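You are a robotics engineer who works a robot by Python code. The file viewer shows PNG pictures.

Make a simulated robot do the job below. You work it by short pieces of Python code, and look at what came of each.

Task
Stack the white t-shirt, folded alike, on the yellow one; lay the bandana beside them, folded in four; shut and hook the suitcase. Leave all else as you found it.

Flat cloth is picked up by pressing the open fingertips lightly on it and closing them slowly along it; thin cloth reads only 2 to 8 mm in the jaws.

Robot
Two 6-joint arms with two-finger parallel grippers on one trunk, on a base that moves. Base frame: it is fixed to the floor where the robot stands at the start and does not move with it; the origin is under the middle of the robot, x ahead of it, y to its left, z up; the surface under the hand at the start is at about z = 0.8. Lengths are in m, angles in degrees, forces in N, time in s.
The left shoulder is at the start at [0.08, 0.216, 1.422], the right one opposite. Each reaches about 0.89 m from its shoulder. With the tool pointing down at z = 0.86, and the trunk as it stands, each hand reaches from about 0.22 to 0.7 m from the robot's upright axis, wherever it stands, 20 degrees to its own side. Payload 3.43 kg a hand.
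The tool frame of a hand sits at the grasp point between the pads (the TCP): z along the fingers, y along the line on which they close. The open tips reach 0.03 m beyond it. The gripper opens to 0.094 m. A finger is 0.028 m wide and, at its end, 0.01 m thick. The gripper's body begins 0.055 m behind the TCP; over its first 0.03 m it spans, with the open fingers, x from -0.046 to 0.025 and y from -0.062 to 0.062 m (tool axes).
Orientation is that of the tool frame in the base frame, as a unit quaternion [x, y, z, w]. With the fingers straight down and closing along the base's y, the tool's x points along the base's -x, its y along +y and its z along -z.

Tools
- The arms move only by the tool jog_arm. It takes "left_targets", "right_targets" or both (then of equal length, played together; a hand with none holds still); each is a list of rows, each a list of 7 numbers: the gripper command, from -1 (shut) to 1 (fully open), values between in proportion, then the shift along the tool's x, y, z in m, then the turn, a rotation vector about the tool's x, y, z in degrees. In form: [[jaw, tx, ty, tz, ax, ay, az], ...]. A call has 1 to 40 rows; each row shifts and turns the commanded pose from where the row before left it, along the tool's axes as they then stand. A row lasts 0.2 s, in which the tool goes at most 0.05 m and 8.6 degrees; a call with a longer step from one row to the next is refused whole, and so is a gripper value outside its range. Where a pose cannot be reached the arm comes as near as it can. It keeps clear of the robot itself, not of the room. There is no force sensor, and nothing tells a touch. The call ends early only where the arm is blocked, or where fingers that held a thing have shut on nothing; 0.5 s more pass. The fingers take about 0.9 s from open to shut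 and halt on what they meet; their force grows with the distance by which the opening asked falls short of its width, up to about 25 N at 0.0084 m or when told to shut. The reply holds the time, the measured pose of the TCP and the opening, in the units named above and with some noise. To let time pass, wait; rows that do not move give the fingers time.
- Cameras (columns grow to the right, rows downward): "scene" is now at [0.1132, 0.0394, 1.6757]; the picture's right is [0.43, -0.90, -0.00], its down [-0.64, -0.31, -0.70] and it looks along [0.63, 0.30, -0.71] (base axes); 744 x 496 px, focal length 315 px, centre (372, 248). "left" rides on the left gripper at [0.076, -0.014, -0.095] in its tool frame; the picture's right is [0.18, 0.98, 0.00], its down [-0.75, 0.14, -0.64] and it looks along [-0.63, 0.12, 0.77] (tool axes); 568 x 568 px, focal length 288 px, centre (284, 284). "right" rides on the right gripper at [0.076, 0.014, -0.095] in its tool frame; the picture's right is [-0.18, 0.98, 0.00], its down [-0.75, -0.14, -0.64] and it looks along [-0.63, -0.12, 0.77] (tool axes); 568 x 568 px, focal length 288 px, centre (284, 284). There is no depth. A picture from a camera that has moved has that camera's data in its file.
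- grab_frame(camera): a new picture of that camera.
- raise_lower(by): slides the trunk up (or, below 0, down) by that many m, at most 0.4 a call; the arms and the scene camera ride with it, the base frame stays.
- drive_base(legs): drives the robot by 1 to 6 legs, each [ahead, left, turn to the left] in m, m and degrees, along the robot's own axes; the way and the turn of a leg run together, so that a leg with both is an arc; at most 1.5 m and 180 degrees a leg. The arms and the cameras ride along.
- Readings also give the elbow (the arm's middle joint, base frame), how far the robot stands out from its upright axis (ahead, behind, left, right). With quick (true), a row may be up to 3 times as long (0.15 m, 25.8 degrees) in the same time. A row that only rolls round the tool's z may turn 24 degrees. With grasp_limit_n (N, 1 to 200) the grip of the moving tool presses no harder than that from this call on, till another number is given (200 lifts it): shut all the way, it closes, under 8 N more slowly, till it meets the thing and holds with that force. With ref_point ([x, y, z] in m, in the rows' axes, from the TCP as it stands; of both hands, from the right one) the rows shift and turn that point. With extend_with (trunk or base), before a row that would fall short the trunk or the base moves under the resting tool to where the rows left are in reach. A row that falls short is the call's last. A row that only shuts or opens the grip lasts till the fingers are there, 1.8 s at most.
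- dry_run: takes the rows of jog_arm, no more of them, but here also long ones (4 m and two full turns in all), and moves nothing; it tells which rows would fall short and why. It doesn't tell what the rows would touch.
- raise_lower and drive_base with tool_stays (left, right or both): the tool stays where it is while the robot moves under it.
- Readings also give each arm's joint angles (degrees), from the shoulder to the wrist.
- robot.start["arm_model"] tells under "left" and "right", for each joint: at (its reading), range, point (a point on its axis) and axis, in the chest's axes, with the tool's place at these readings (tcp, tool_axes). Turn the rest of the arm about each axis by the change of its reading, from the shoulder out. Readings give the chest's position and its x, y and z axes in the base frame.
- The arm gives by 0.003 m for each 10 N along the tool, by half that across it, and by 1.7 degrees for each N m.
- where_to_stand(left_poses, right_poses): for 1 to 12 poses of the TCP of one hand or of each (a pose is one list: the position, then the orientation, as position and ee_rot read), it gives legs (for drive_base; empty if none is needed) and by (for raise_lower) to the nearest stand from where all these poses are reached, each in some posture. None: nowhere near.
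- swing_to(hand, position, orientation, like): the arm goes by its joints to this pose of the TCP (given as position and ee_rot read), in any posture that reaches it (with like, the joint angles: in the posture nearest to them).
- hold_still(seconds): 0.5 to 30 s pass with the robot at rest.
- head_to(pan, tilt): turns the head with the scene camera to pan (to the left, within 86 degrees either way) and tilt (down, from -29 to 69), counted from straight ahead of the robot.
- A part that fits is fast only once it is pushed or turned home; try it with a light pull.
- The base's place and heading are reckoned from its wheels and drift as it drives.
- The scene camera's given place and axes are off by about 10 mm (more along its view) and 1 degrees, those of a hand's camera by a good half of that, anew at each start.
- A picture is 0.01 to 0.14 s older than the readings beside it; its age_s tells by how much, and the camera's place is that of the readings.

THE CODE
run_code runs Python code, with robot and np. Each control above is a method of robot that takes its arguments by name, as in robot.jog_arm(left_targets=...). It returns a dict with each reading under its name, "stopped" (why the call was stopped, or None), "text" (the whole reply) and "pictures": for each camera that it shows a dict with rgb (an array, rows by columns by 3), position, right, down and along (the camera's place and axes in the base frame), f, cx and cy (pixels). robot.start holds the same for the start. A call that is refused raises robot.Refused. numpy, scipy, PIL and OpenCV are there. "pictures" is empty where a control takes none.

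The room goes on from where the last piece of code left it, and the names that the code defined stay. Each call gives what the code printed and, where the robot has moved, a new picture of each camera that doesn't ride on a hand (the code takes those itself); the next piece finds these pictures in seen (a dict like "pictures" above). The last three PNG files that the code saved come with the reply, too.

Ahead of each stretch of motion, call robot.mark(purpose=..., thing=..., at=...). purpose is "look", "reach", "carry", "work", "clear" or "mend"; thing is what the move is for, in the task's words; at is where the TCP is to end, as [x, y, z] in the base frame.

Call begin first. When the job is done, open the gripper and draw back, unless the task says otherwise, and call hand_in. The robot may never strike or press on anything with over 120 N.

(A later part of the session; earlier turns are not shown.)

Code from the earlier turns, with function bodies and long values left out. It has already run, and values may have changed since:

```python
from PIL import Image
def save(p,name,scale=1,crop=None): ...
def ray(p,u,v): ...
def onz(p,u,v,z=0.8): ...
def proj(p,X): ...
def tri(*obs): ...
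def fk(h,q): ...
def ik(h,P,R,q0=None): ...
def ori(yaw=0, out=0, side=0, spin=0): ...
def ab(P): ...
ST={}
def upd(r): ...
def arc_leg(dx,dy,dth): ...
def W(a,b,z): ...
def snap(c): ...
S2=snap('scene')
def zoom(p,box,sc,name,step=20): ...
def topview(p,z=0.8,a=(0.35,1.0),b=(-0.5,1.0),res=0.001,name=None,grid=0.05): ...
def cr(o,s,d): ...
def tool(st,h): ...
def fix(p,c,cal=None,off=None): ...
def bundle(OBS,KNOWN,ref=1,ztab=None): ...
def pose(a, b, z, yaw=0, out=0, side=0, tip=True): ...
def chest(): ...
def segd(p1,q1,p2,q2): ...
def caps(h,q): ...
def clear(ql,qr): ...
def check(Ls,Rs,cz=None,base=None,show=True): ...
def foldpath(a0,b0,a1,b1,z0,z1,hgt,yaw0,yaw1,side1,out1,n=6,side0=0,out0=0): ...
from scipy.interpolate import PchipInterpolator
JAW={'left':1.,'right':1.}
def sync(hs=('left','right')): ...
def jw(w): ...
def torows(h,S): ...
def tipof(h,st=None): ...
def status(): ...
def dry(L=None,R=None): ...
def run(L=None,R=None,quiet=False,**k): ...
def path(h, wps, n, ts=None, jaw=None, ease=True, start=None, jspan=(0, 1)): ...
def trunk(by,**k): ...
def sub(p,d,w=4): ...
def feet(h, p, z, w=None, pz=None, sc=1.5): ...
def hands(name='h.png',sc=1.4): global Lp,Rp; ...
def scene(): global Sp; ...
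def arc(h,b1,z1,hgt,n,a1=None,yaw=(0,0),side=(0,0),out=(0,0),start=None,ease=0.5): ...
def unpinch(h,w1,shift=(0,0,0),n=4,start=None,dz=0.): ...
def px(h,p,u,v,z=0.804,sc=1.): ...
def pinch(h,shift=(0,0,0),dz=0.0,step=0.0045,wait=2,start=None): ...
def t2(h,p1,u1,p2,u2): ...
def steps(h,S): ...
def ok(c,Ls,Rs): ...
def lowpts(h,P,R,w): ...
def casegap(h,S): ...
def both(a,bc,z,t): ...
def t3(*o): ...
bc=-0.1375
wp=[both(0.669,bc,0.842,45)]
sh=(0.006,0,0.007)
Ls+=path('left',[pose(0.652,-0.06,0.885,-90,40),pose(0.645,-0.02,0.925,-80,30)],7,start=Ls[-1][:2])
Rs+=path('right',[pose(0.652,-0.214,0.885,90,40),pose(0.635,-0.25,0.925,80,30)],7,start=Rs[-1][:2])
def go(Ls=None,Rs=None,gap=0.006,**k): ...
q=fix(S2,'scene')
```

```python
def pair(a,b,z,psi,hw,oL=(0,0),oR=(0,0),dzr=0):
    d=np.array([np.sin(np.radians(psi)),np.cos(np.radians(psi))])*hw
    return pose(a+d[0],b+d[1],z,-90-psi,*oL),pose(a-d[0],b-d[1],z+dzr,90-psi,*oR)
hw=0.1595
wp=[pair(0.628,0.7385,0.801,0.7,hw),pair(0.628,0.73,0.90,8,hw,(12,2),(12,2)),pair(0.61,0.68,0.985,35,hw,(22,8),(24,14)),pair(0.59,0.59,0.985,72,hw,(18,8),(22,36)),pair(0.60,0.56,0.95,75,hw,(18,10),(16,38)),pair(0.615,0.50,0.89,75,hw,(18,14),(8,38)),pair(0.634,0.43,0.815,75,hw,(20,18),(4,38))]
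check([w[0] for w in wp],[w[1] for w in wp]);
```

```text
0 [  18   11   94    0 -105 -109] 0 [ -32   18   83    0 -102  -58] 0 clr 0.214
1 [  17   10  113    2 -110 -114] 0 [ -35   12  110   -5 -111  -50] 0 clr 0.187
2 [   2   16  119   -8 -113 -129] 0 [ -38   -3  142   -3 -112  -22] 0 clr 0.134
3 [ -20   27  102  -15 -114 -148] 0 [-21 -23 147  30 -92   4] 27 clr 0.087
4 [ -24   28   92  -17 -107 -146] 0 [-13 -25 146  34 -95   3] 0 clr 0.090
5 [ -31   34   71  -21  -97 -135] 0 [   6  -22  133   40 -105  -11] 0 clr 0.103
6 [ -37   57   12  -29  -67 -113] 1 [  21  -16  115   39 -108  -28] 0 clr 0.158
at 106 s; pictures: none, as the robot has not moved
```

```python
wp=[pair(0.628,0.73,0.90,8,hw,(12,2),(12,2)),pair(0.615,0.69,0.985,35,hw,(22,8),(24,14)),pair(0.592,0.625,0.982,68,hw,(18,6),(20,34)),pair(0.602,0.595,0.95,70,hw,(18,10),(14,36)),pair(0.622,0.54,0.89,70,hw,(18,14),(8,38)),pair(0.648,0.468,0.815,70,hw,(20,20),(4,38))]
check([w[0] for w in wp],[w[1] for w in wp]);
g=pair(0.628,0.7385,0.83,0.7,hw)
Ls=path('left',[pose(0.65,0.66,0.90,-86,14),g[0]],15,ts=[.5,1],jaw=jw(0.036),jspan=(0,.1))
Rs=path('right',[pose(0.645,0.38,0.90,85,14),g[1]],15,ts=[.5,1],jaw=jw(0.036),jspan=(0,.1))
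Ls=[(p,r,jw(0.0338)) for p,r,j in Ls];Rs=[(p,r,jw(0.0338)) for p,r,j in Rs]
if go(Ls,Rs):
    hands();Image.fromarray(np.hstack([feet('left',Lp,.801),feet('right',Rp,.801)])).save('h.png')
    a=topview(fix(Lp,'left'),0.802,(0.42,0.84),(0.72,0.96),0.0004,'a.png');b=topview(fix(Rp,'right'),0.802,(0.42,0.84),(0.52,0.76),0.0004,'b.png')
    Image.fromarray(np.hstack([np.array(Image.open('a.png')),np.array(Image.open('b.png'))])).save('t.png')
```

```text
0 [  17   10  113    2 -110 -114] 0 [ -35   12  110   -5 -111  -50] 0 clr 0.187
1 [   3   16  118   -8 -112 -130] 0 [ -39   -2  141   -4 -111  -21] 0 clr 0.130
2 [ -14   25  106  -11 -114 -149] 0 [-31 -18 147  21 -95  10] 15 clr 0.087
3 [ -19   26   97  -16 -108 -146] 0 [-20 -21 144  29 -97   6] 0 clr 0.089
4 [ -26   30   78  -21  -97 -136] 0 [  -1  -20  132   39 -101  -11] 0 clr 0.104
5 [ -33   45   35  -28  -77 -117] 0 [  15  -14  114   39 -104  -28] 0 clr 0.142
every row is in reach | gap 0.190 clr 0.124 [array([0.045, 3.047]), array([0.037, 2.983])]
left tip [0.6299 0.8977 0.8299] err mm [ 0.  -0.4 -0.1] rot 0.3 open 0.0338 [18.4, 11.4, 0.0, 98.1, -0.2, -109.7, -108.7]
right tip [0.6263 0.578  0.8297] err mm [ 0.3 -0.9 -0.3] rot 0.2 open 0.0338 [-31.7, 18.7, 0.0, 87.8, -0.1, -106.6, -57.9]
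t 109.5 chest [0.1492 0.5535 1.3415] stopped None
at 110 s; pictures: scene, a.png, b.png, t.png
```

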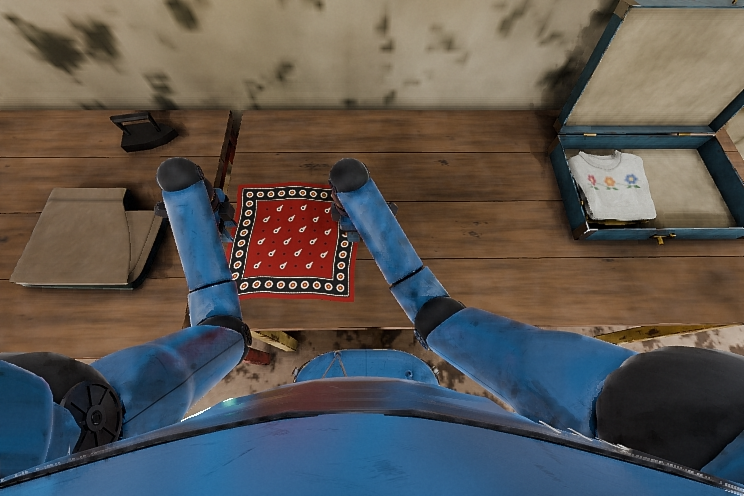

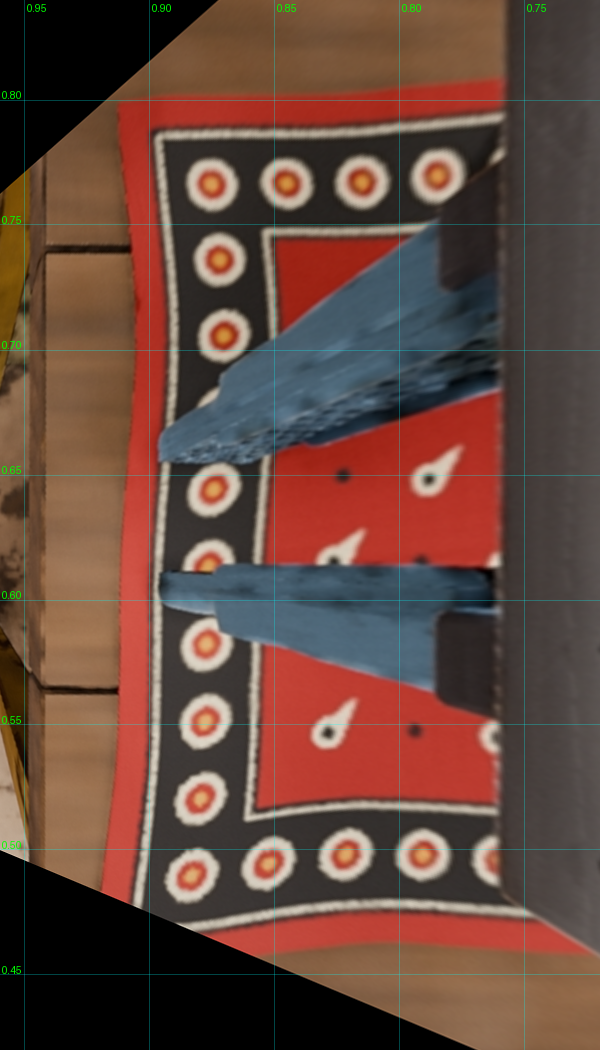

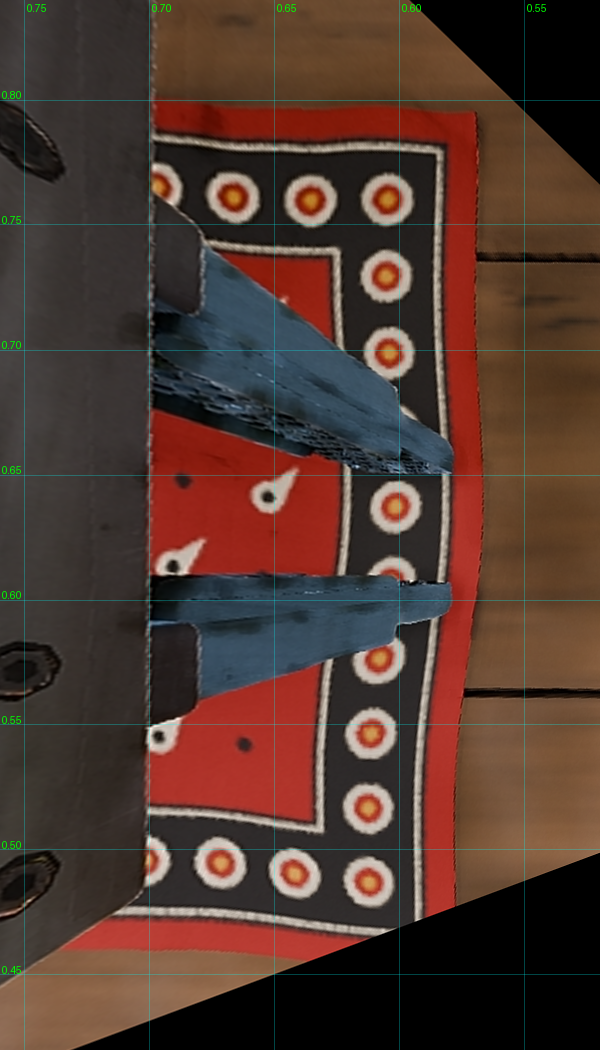

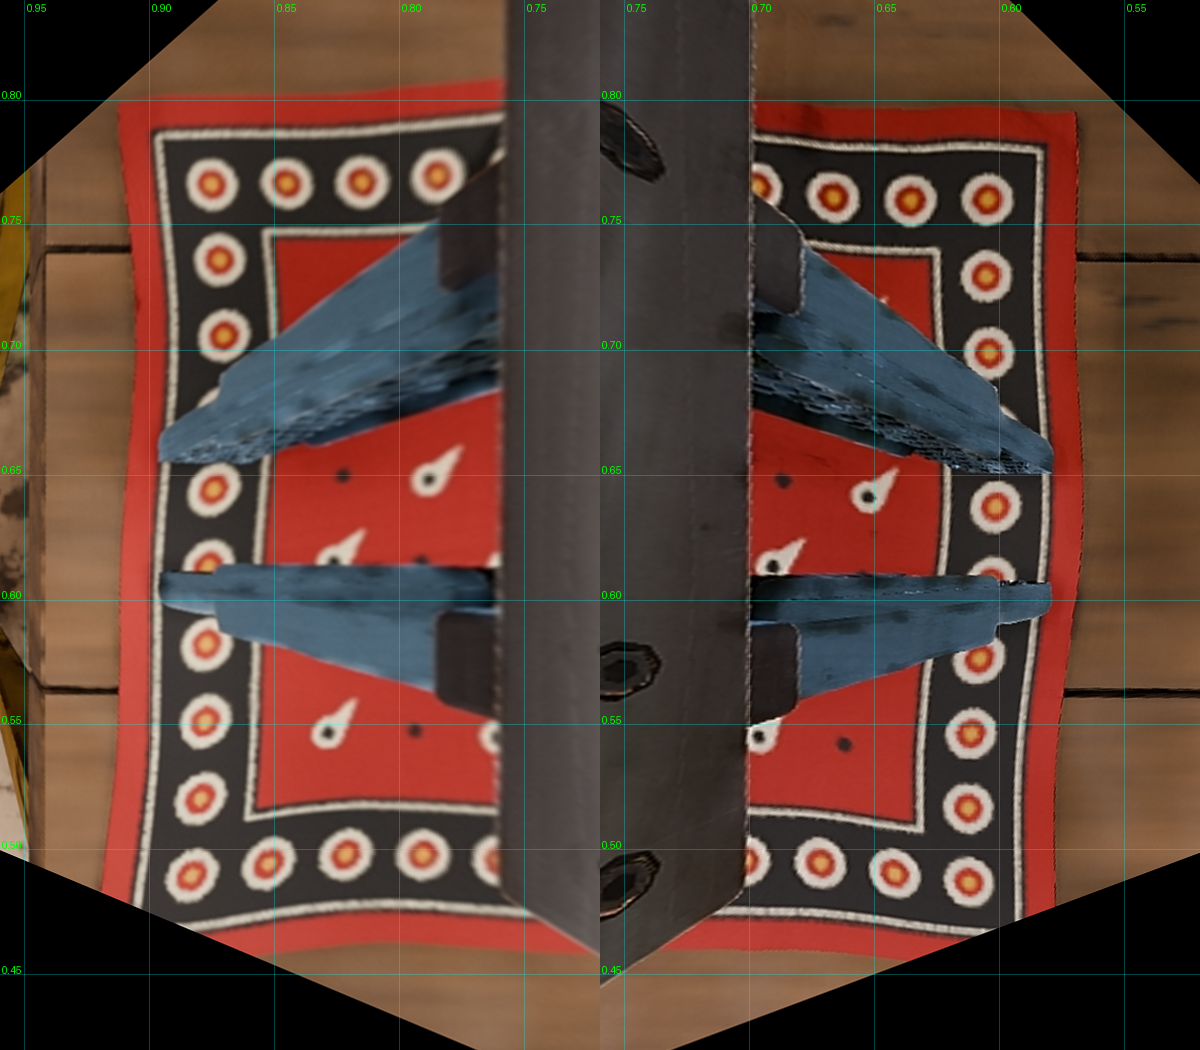

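```python
hw=0.1578
g=pair(0.628,0.7378,0.7995,0.7,hw)
Ls=path('left',[g[0]],5);Rs=path('right',[g[1]],5)
Ls+=[Ls[-1]]+pinch('left',start=Ls[-1][:2],step=.004);Rs+=[Rs[-1]]+pinch('right',start=Rs[-1][:2],step=.004)
robot.mark(purpose='work',thing='bandana: pinch the middle of both side edges',at=Ls[-1][0].tolist())
if go(Ls,Rs):
    hands();scene();topview(Sp,0.802,(0.38,0.86),(0.50,1.02),0.0005,'t.png')
```

```text
every row is in reach | gap 0.499 clr 0.209 [array([0.008, 0.   ]), array([0.008, 0.   ])]
left tip [0.6294 0.8942 0.8012] err mm [-0.6 -1.4  1.7] rot 0.2 open 0.0019 [18.0, 10.2, 0.0, 94.4, 0.0, -104.5, -108.4]
right tip [0.6259 0.5794 0.8006] err mm [-0.2 -0.6  1.1] rot 0.2 open 0.0019 [-31.8, 18.1, 0.0, 83.3, 0.0, -101.4, -57.8]
t 118.3 chest [0.1486 0.5535 1.3415] stopped None
at 118 s; pictures: scene, h.png, t.png
```

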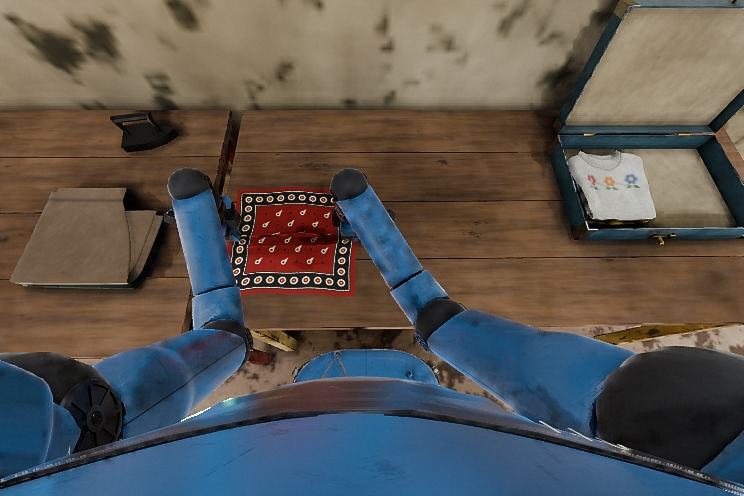

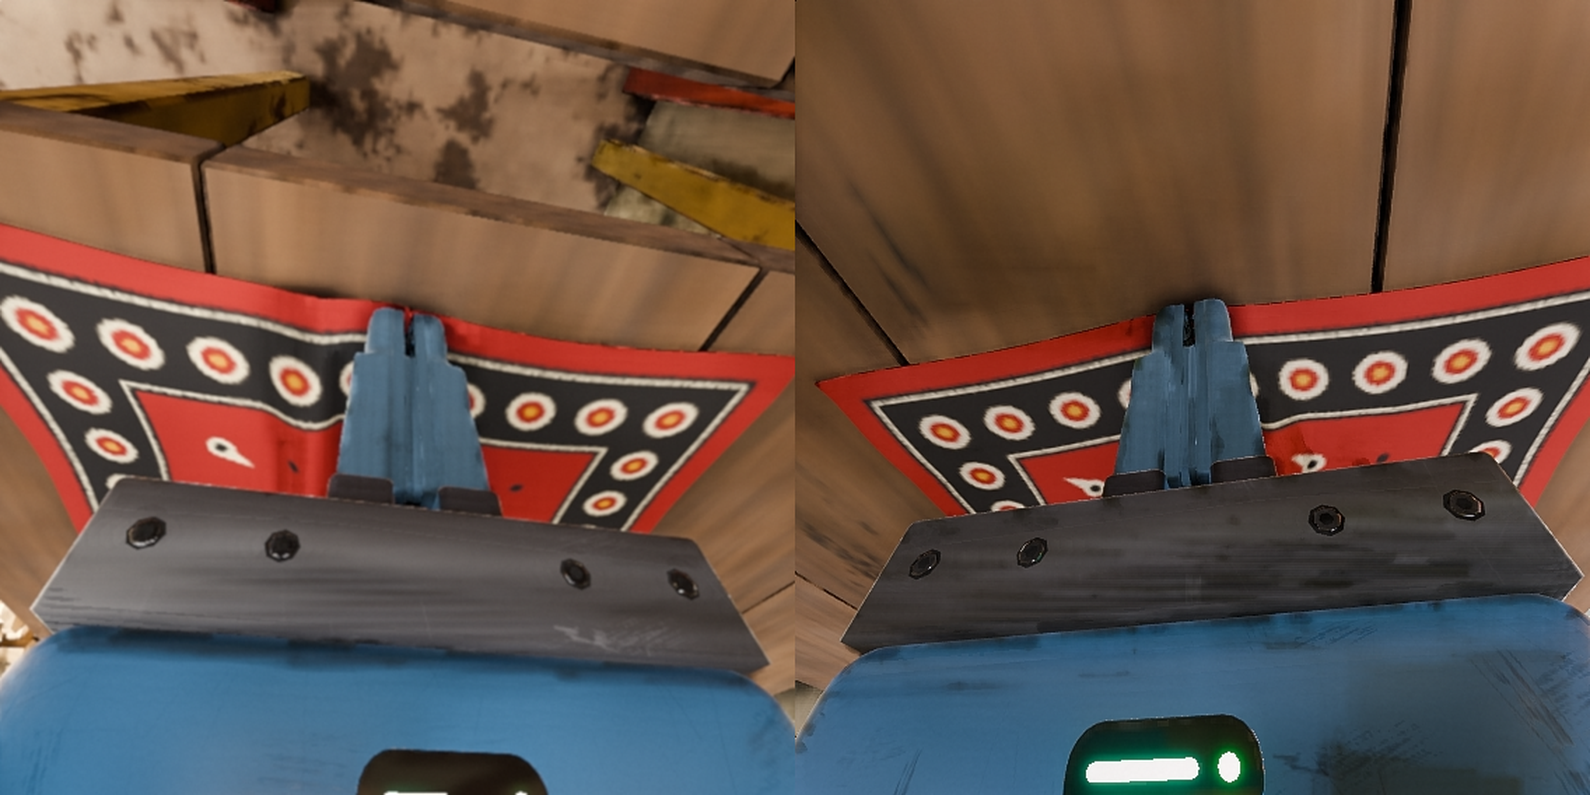

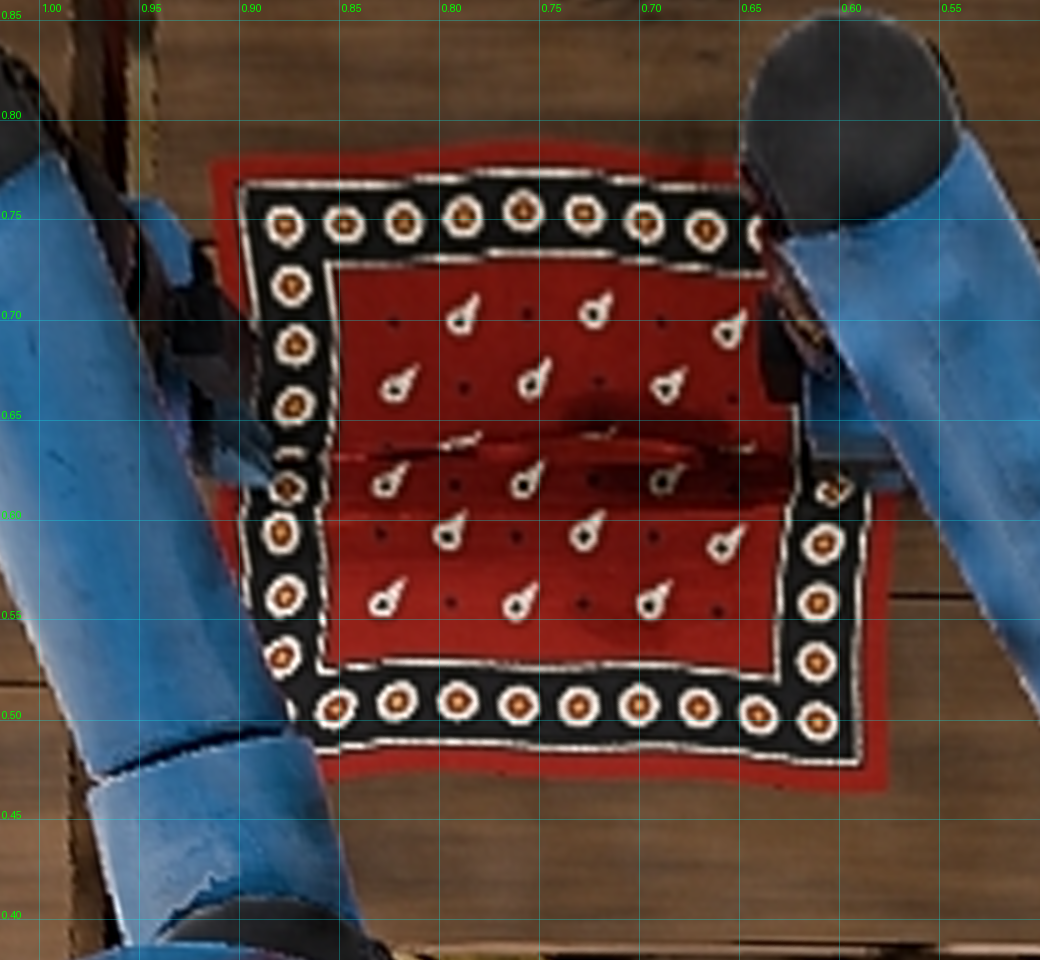

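```python
def ppath(keys,ts,n,ease=True):
    K=np.array(keys,float);f=PchipInterpolator(np.r_[0,ts],K);s=np.arange(1,n+1)/n
    u=0.35*s+0.65*(1-np.cos(np.pi*s))/2 if ease else s
    L=[];R=[]
    for k in f(u):
        l,r=pair(k[0],k[1],k[2],k[3],k[4],tuple(k[5:7]),tuple(k[7:9]));L.append((*l,JAW['left']));R.append((*r,JAW['right']))
    return L,R
k0=[0.628,0.7378,0.7995,0.7,hw,0,0,0,0]
kT=[0.60,0.625,0.976,68,hw,18,6,19,35]
Ls,Rs=ppath([k0,[0.628,0.735,0.90,2,hw,11,0,11,0],[0.626,0.72,0.978,12,hw,23,3,23,4],[0.615,0.675,0.985,42,hw,22,8,24,19],kT],[.22,.44,.72,1],22)
robot.mark(purpose='work',thing='bandana: fold in half',at=pair(0.65,0.47,0.812,70,hw)[0][0].tolist())
if go(Ls,Rs):
    hands();scene()
```

```text
right hand would fall short: row 17, 18 (row 17: joint 3 at its end (1 is at the shoulder); short by 0.004 m and 1.0 degrees; the last pose is in reach with the trunk moved by 0.05 m; with extend_with the robot looks for a place from which the rows are in reach) | gap 0.500 clr 0.091 [array([0.026, 7.551]), array([0.027, 8.247])]
NOT RUN
at 118 s; pictures: scene
```

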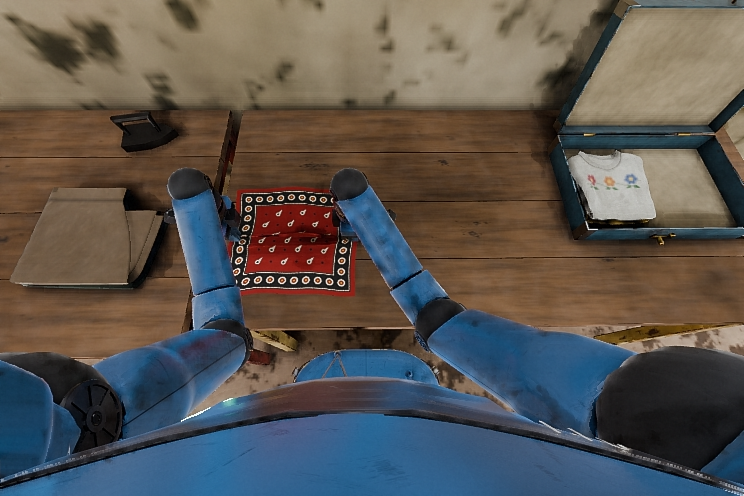

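```python
kT=[0.61,0.635,0.974,68,hw,18,6,17,35]
Ls,Rs=ppath([k0,[0.628,0.735,0.90,2,hw,11,0,11,0],[0.628,0.722,0.976,12,hw,23,3,23,4],[0.625,0.685,0.98,42,hw,22,8,22,19],kT],[.22,.44,.72,1],22)
kE=[0.662,0.49,0.812,70,hw,22,20,4,38]
check([pair(*kE[:5],tuple(kE[5:7]),tuple(kE[7:]))[0]],[pair(*kE[:5],tuple(kE[5:7]),tuple(kE[7:]))[1]])
if go(Ls,Rs):
    hands();scene()
```

```text
0 [ -31   43   37  -29  -75 -118] 0 [   9  -12  112   39 -100  -24] 0 clr 0.129
every row is in reach | gap 0.500 clr 0.085 [array([0.026, 7.551]), array([0.026, 8.327])]
left tip [0.7558 0.693  0.974 ] err mm [-0.6 -1.1  0. ] rot 0.3 open 0.0019 [-11.9, 25.5, 0.0, 102.4, -10.3, -111.1, -149.5]
right tip [0.4636 0.5749 0.9727] err mm [-0.1 -1.  -1.3] rot 0.1 open 0.0019 [-30.2, -15.4, 0.0, 145.1, 22.5, -97.0, 11.7]
t 123.4 chest [0.1492 0.5537 1.3415] stopped None
at 124 s; pictures: scene, h.png
```

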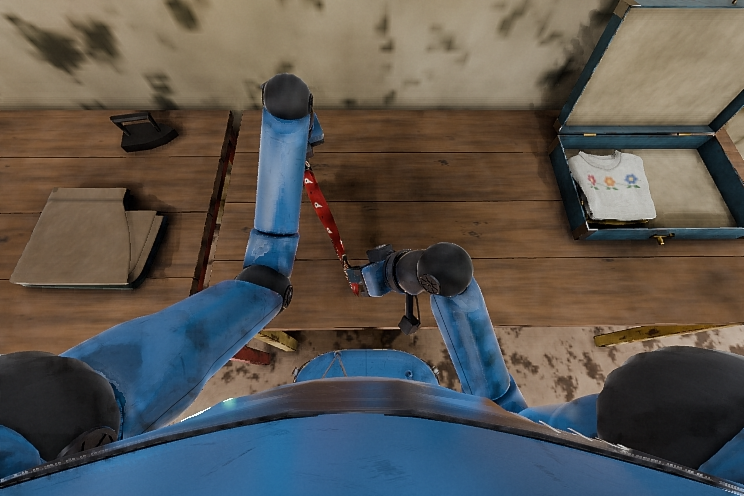

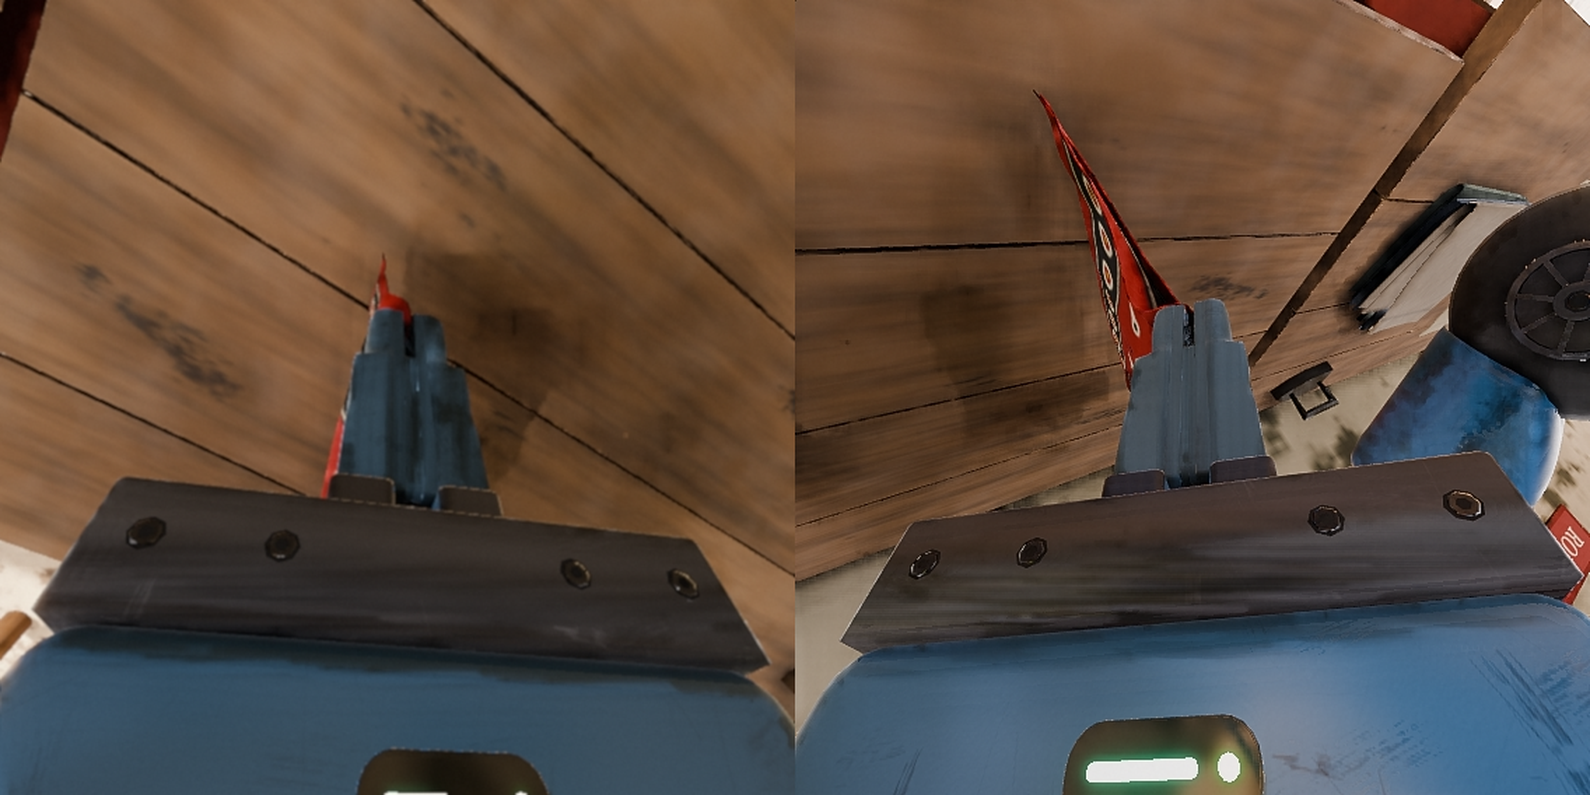

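```python
kE=[0.662,0.465,0.811,70,hw,24,18,4,38]
def along(s,z,oL,oR):
    f=s/0.178;return [0.61+0.052*f,0.635-0.17*f,z,68+2*f,hw,*oL,*oR]
Ls,Rs=ppath([kT,along(.017,.961,(18,8),(15,36)),along(.05,.938,(18,10),(13,37)),along(.11,.881,(20,14),(8,38)),kE],[.12,.29,.62,1],17)
if go(Ls,Rs):
    hands();scene();topview(Sp,0.803,(0.38,0.90),(0.30,0.80),0.0005,'t.png')
```

```text
every row is in reach | gap 0.317 clr 0.086 [array([0.021, 1.165]), array([0.02 , 1.425])]
left tip [0.8096 0.5176 0.811 ] err mm [-0.5 -1.4  0. ] rot 0.4 open 0.0019 [-33.0, 44.5, 0.0, 35.2, -29.6, -72.4, -115.4]
right tip [0.514  0.4099 0.8103] err mm [ 0.2 -1.1 -0.7] rot 0.2 open 0.0019 [14.3, -11.7, 0.0, 111.2, 38.8, -103.2, -28.2]
t 127.9 chest [0.1491 0.5537 1.3415] stopped None
at 128 s; pictures: scene, h.png, t.png
```

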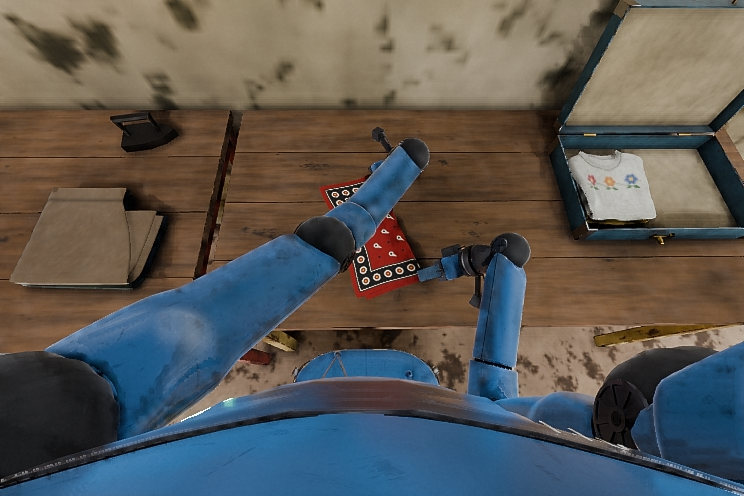

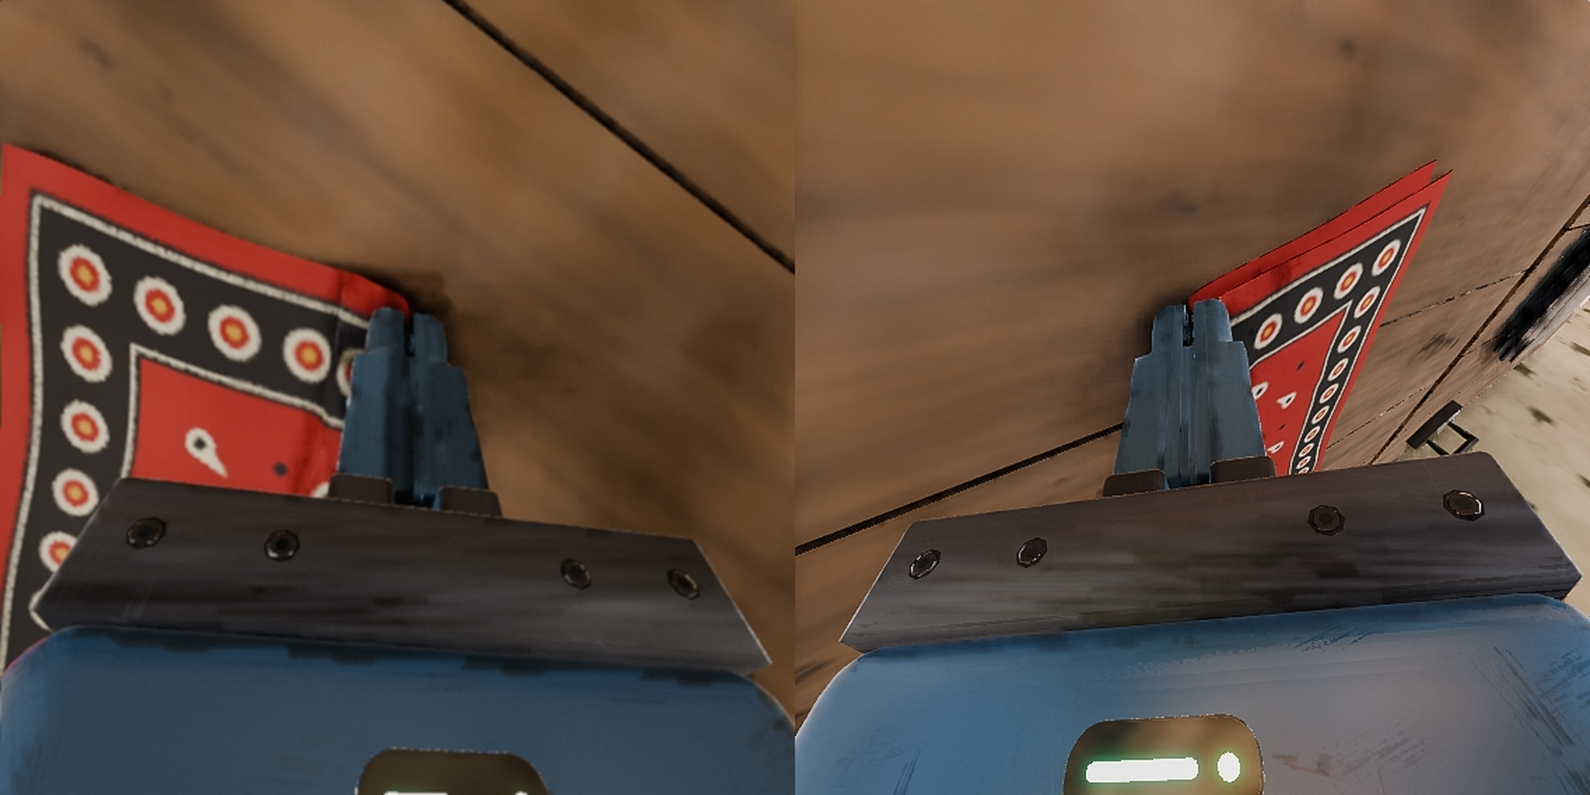

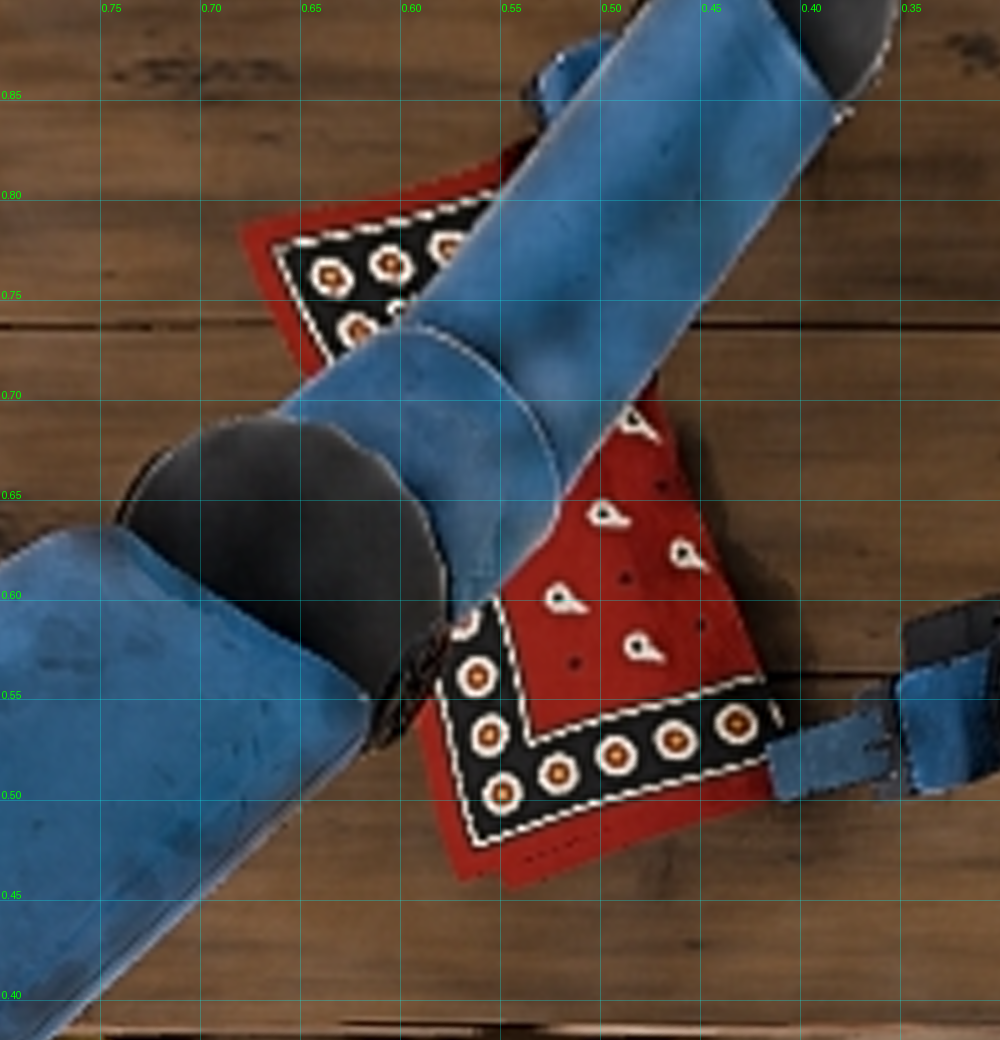

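```python
Ls=unpinch('left',0.026,(0,0,0),n=2,dz=0.004);Rs=unpinch('right',0.026,(0,0,0),n=2,dz=0.005)
Ls+=[Ls[-1]]*2;Rs+=[Rs[-1]]*2
JAW['left']=JAW['right']=jw(0.026)
Ls+=path('left',[pose(0.795,0.51,0.85,-156,22,15),pose(0.69,0.60,0.862,-112,9,4),pose(0.612,0.607,0.84,-70)],18,ts=[.14,.58,1],start=Ls[-1][:2],jaw=jw(0.044),jspan=(.6,.8))
Rs+=path('right',[pose(0.516,0.39,0.845,24,5,35),pose(0.58,0.40,0.862,66,10,15),pose(0.663,0.462,0.84,110)],18,ts=[.14,.58,1],start=Rs[-1][:2],jaw=jw(0.044),jspan=(.6,.8))
robot.mark(purpose='reach',thing='bandana (middle of its long edges)',at=pose(0.612,0.607,0.802,-70)[0].tolist())
if go(Ls,Rs):
    hands();scene();topview(Sp,0.803,(0.38,0.90),(0.30,0.80),0.0005,'t.png')
    Image.fromarray(np.hstack([feet('left',Lp,.802),feet('right',Rp,.802)])).save('h.png')
```

```text
every row is in reach | gap 0.301 clr 0.058 [array([0.029, 7.755]), array([0.017, 8.357])]
left tip [0.6122 0.6068 0.8396] err mm [ 0.1 -0.2 -0.4] rot 0.2 open 0.0448 [-22.6, 10.8, 0.0, 100.7, -0.1, -111.4, -46.8]
right tip [0.6627 0.4612 0.8394] err mm [-0.3 -0.7 -0.6] rot 0.2 open 0.0424 [-16.5, 16.8, 0.0, 92.4, -0.2, -109.1, -94.2]
t 132.8 chest [0.1493 0.554  1.3415] stopped None
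at 133 s; pictures: scene, t.png, h.png
```

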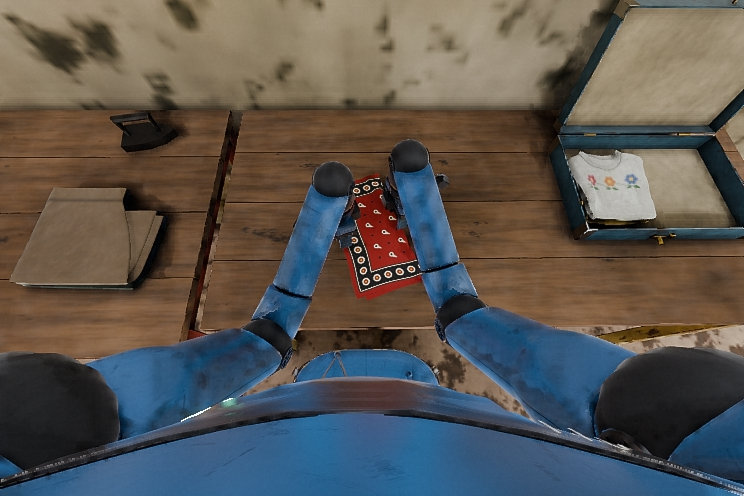

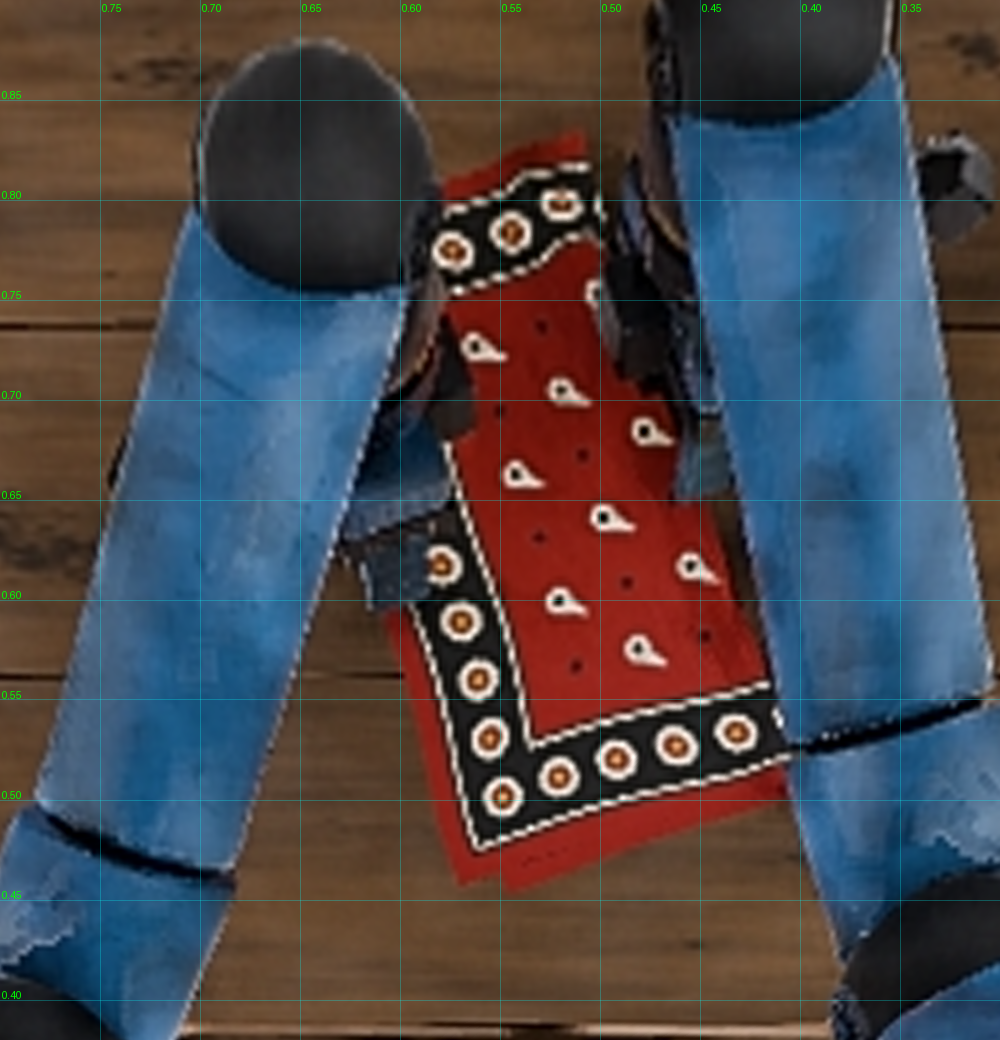

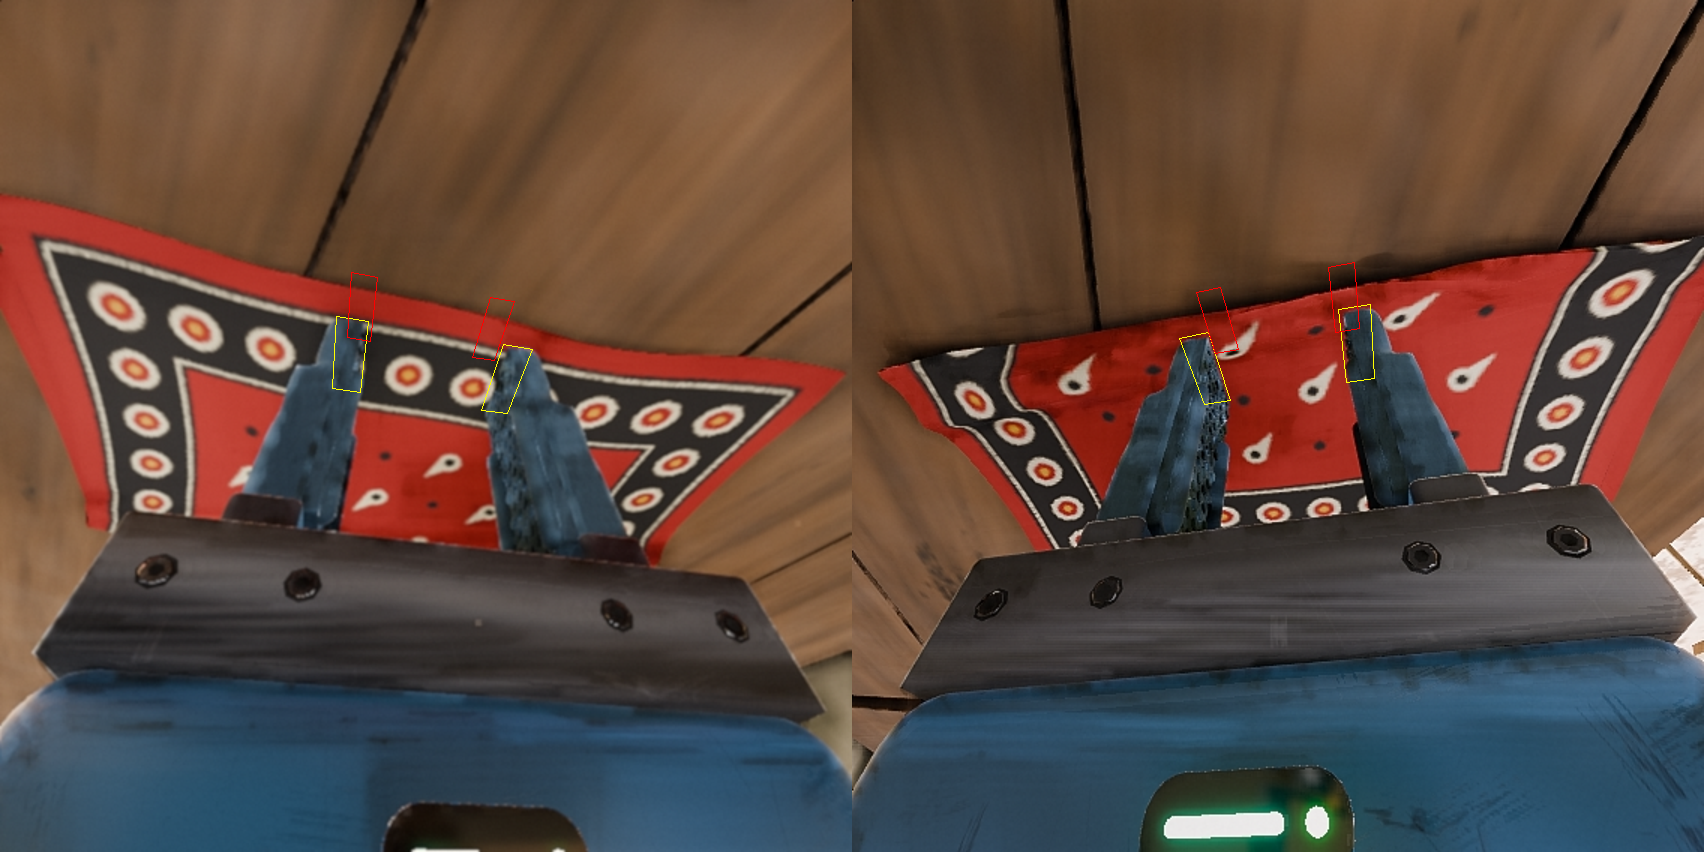

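```python
zoom(Lp,(130,140,450,290),4,'a.png')
topview(fix(Lp,'left'),0.802,(0.43,0.85),(0.36,0.72),0.0004,'b.png');topview(fix(Rp,'right'),0.805,(0.43,0.85),(0.36,0.72),0.0004,'c.png');
```

```text
at 133 s; pictures: a.png, b.png, c.png
```

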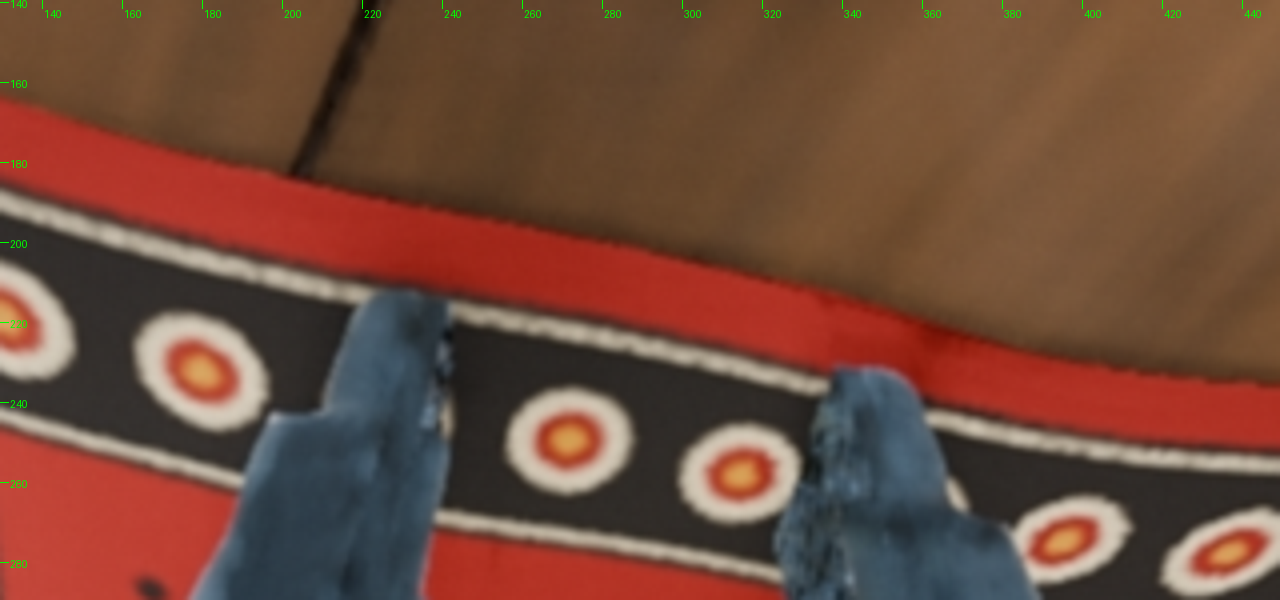

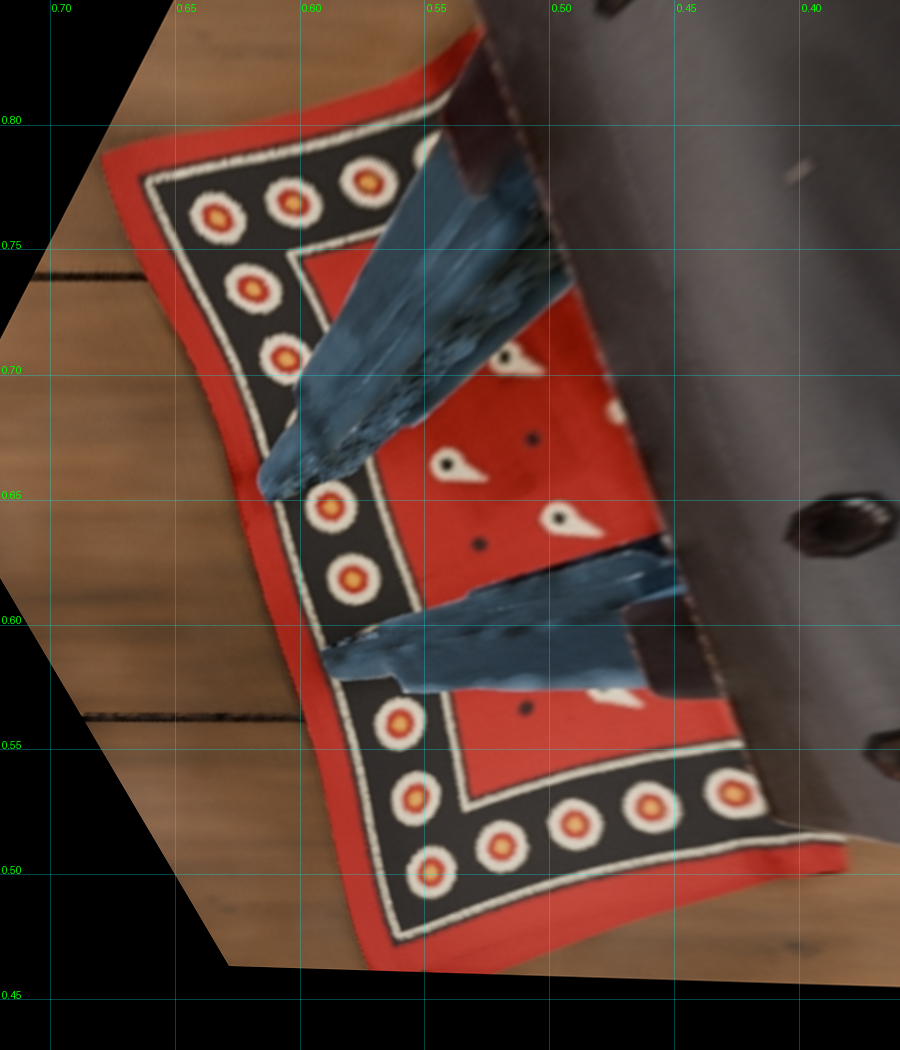

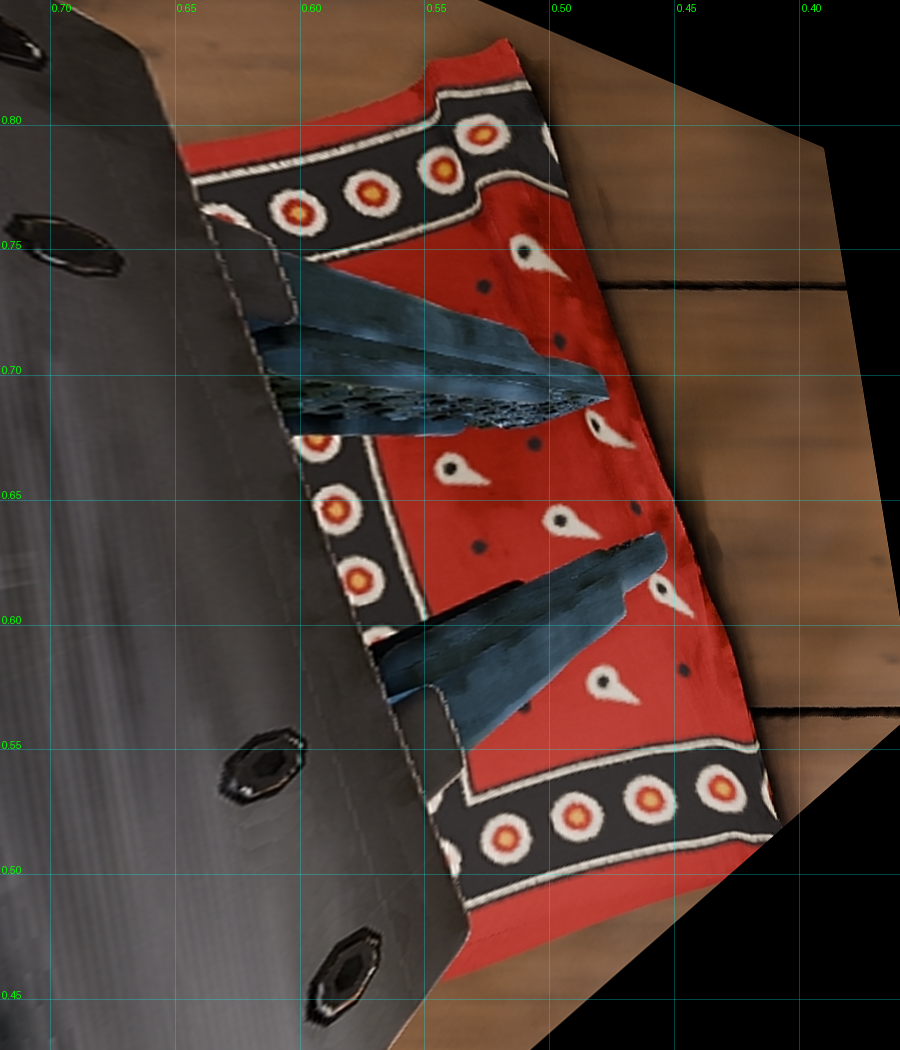

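```python
Ls=path('left',[pose(0.620,0.6035,0.7995,-72)],6,jaw=jw(0.05),jspan=(0,.15))
Rs=path('right',[pose(0.664,0.4665,0.7995,108)],6,jaw=jw(0.05),jspan=(0,.15))
JAW['left']=JAW['right']=jw(0.05)
Ls+=[Ls[-1]]+pinch('left',start=Ls[-1][:2],step=.004);Rs+=[Rs[-1]]+pinch('right',start=Rs[-1][:2],step=.004)
robot.mark(purpose='work',thing='bandana: pinch the middle of both long edges',at=Ls[-1][0].tolist())
if go(Ls,Rs):
    hands();scene();topview(Sp,0.803,(0.38,0.90),(0.30,0.80),0.0005,'t.png');zoom(Lp,(170,160,410,300),5,'a.png')
```

```text
every row is in reach | gap 0.381 clr 0.048 [array([0.009, 0.442]), array([0.009, 0.442])]
left tip [0.6196 0.6024 0.8023] err mm [-0.4 -1.   2.8] rot 0.3 open 0.0059 [-22.5, 11.1, 0.0, 93.5, 0.2, -104.4, -49.0]
right tip [0.6634 0.466  0.801 ] err mm [-0.8 -0.5  1.5] rot 0.3 open 0.0073 [-17.0, 16.1, 0.0, 86.3, -0.1, -102.1, -91.5]
t 142.3 chest [0.148  0.5535 1.3415] stopped None
at 142 s; pictures: scene, h.png, t.png, a.png
```

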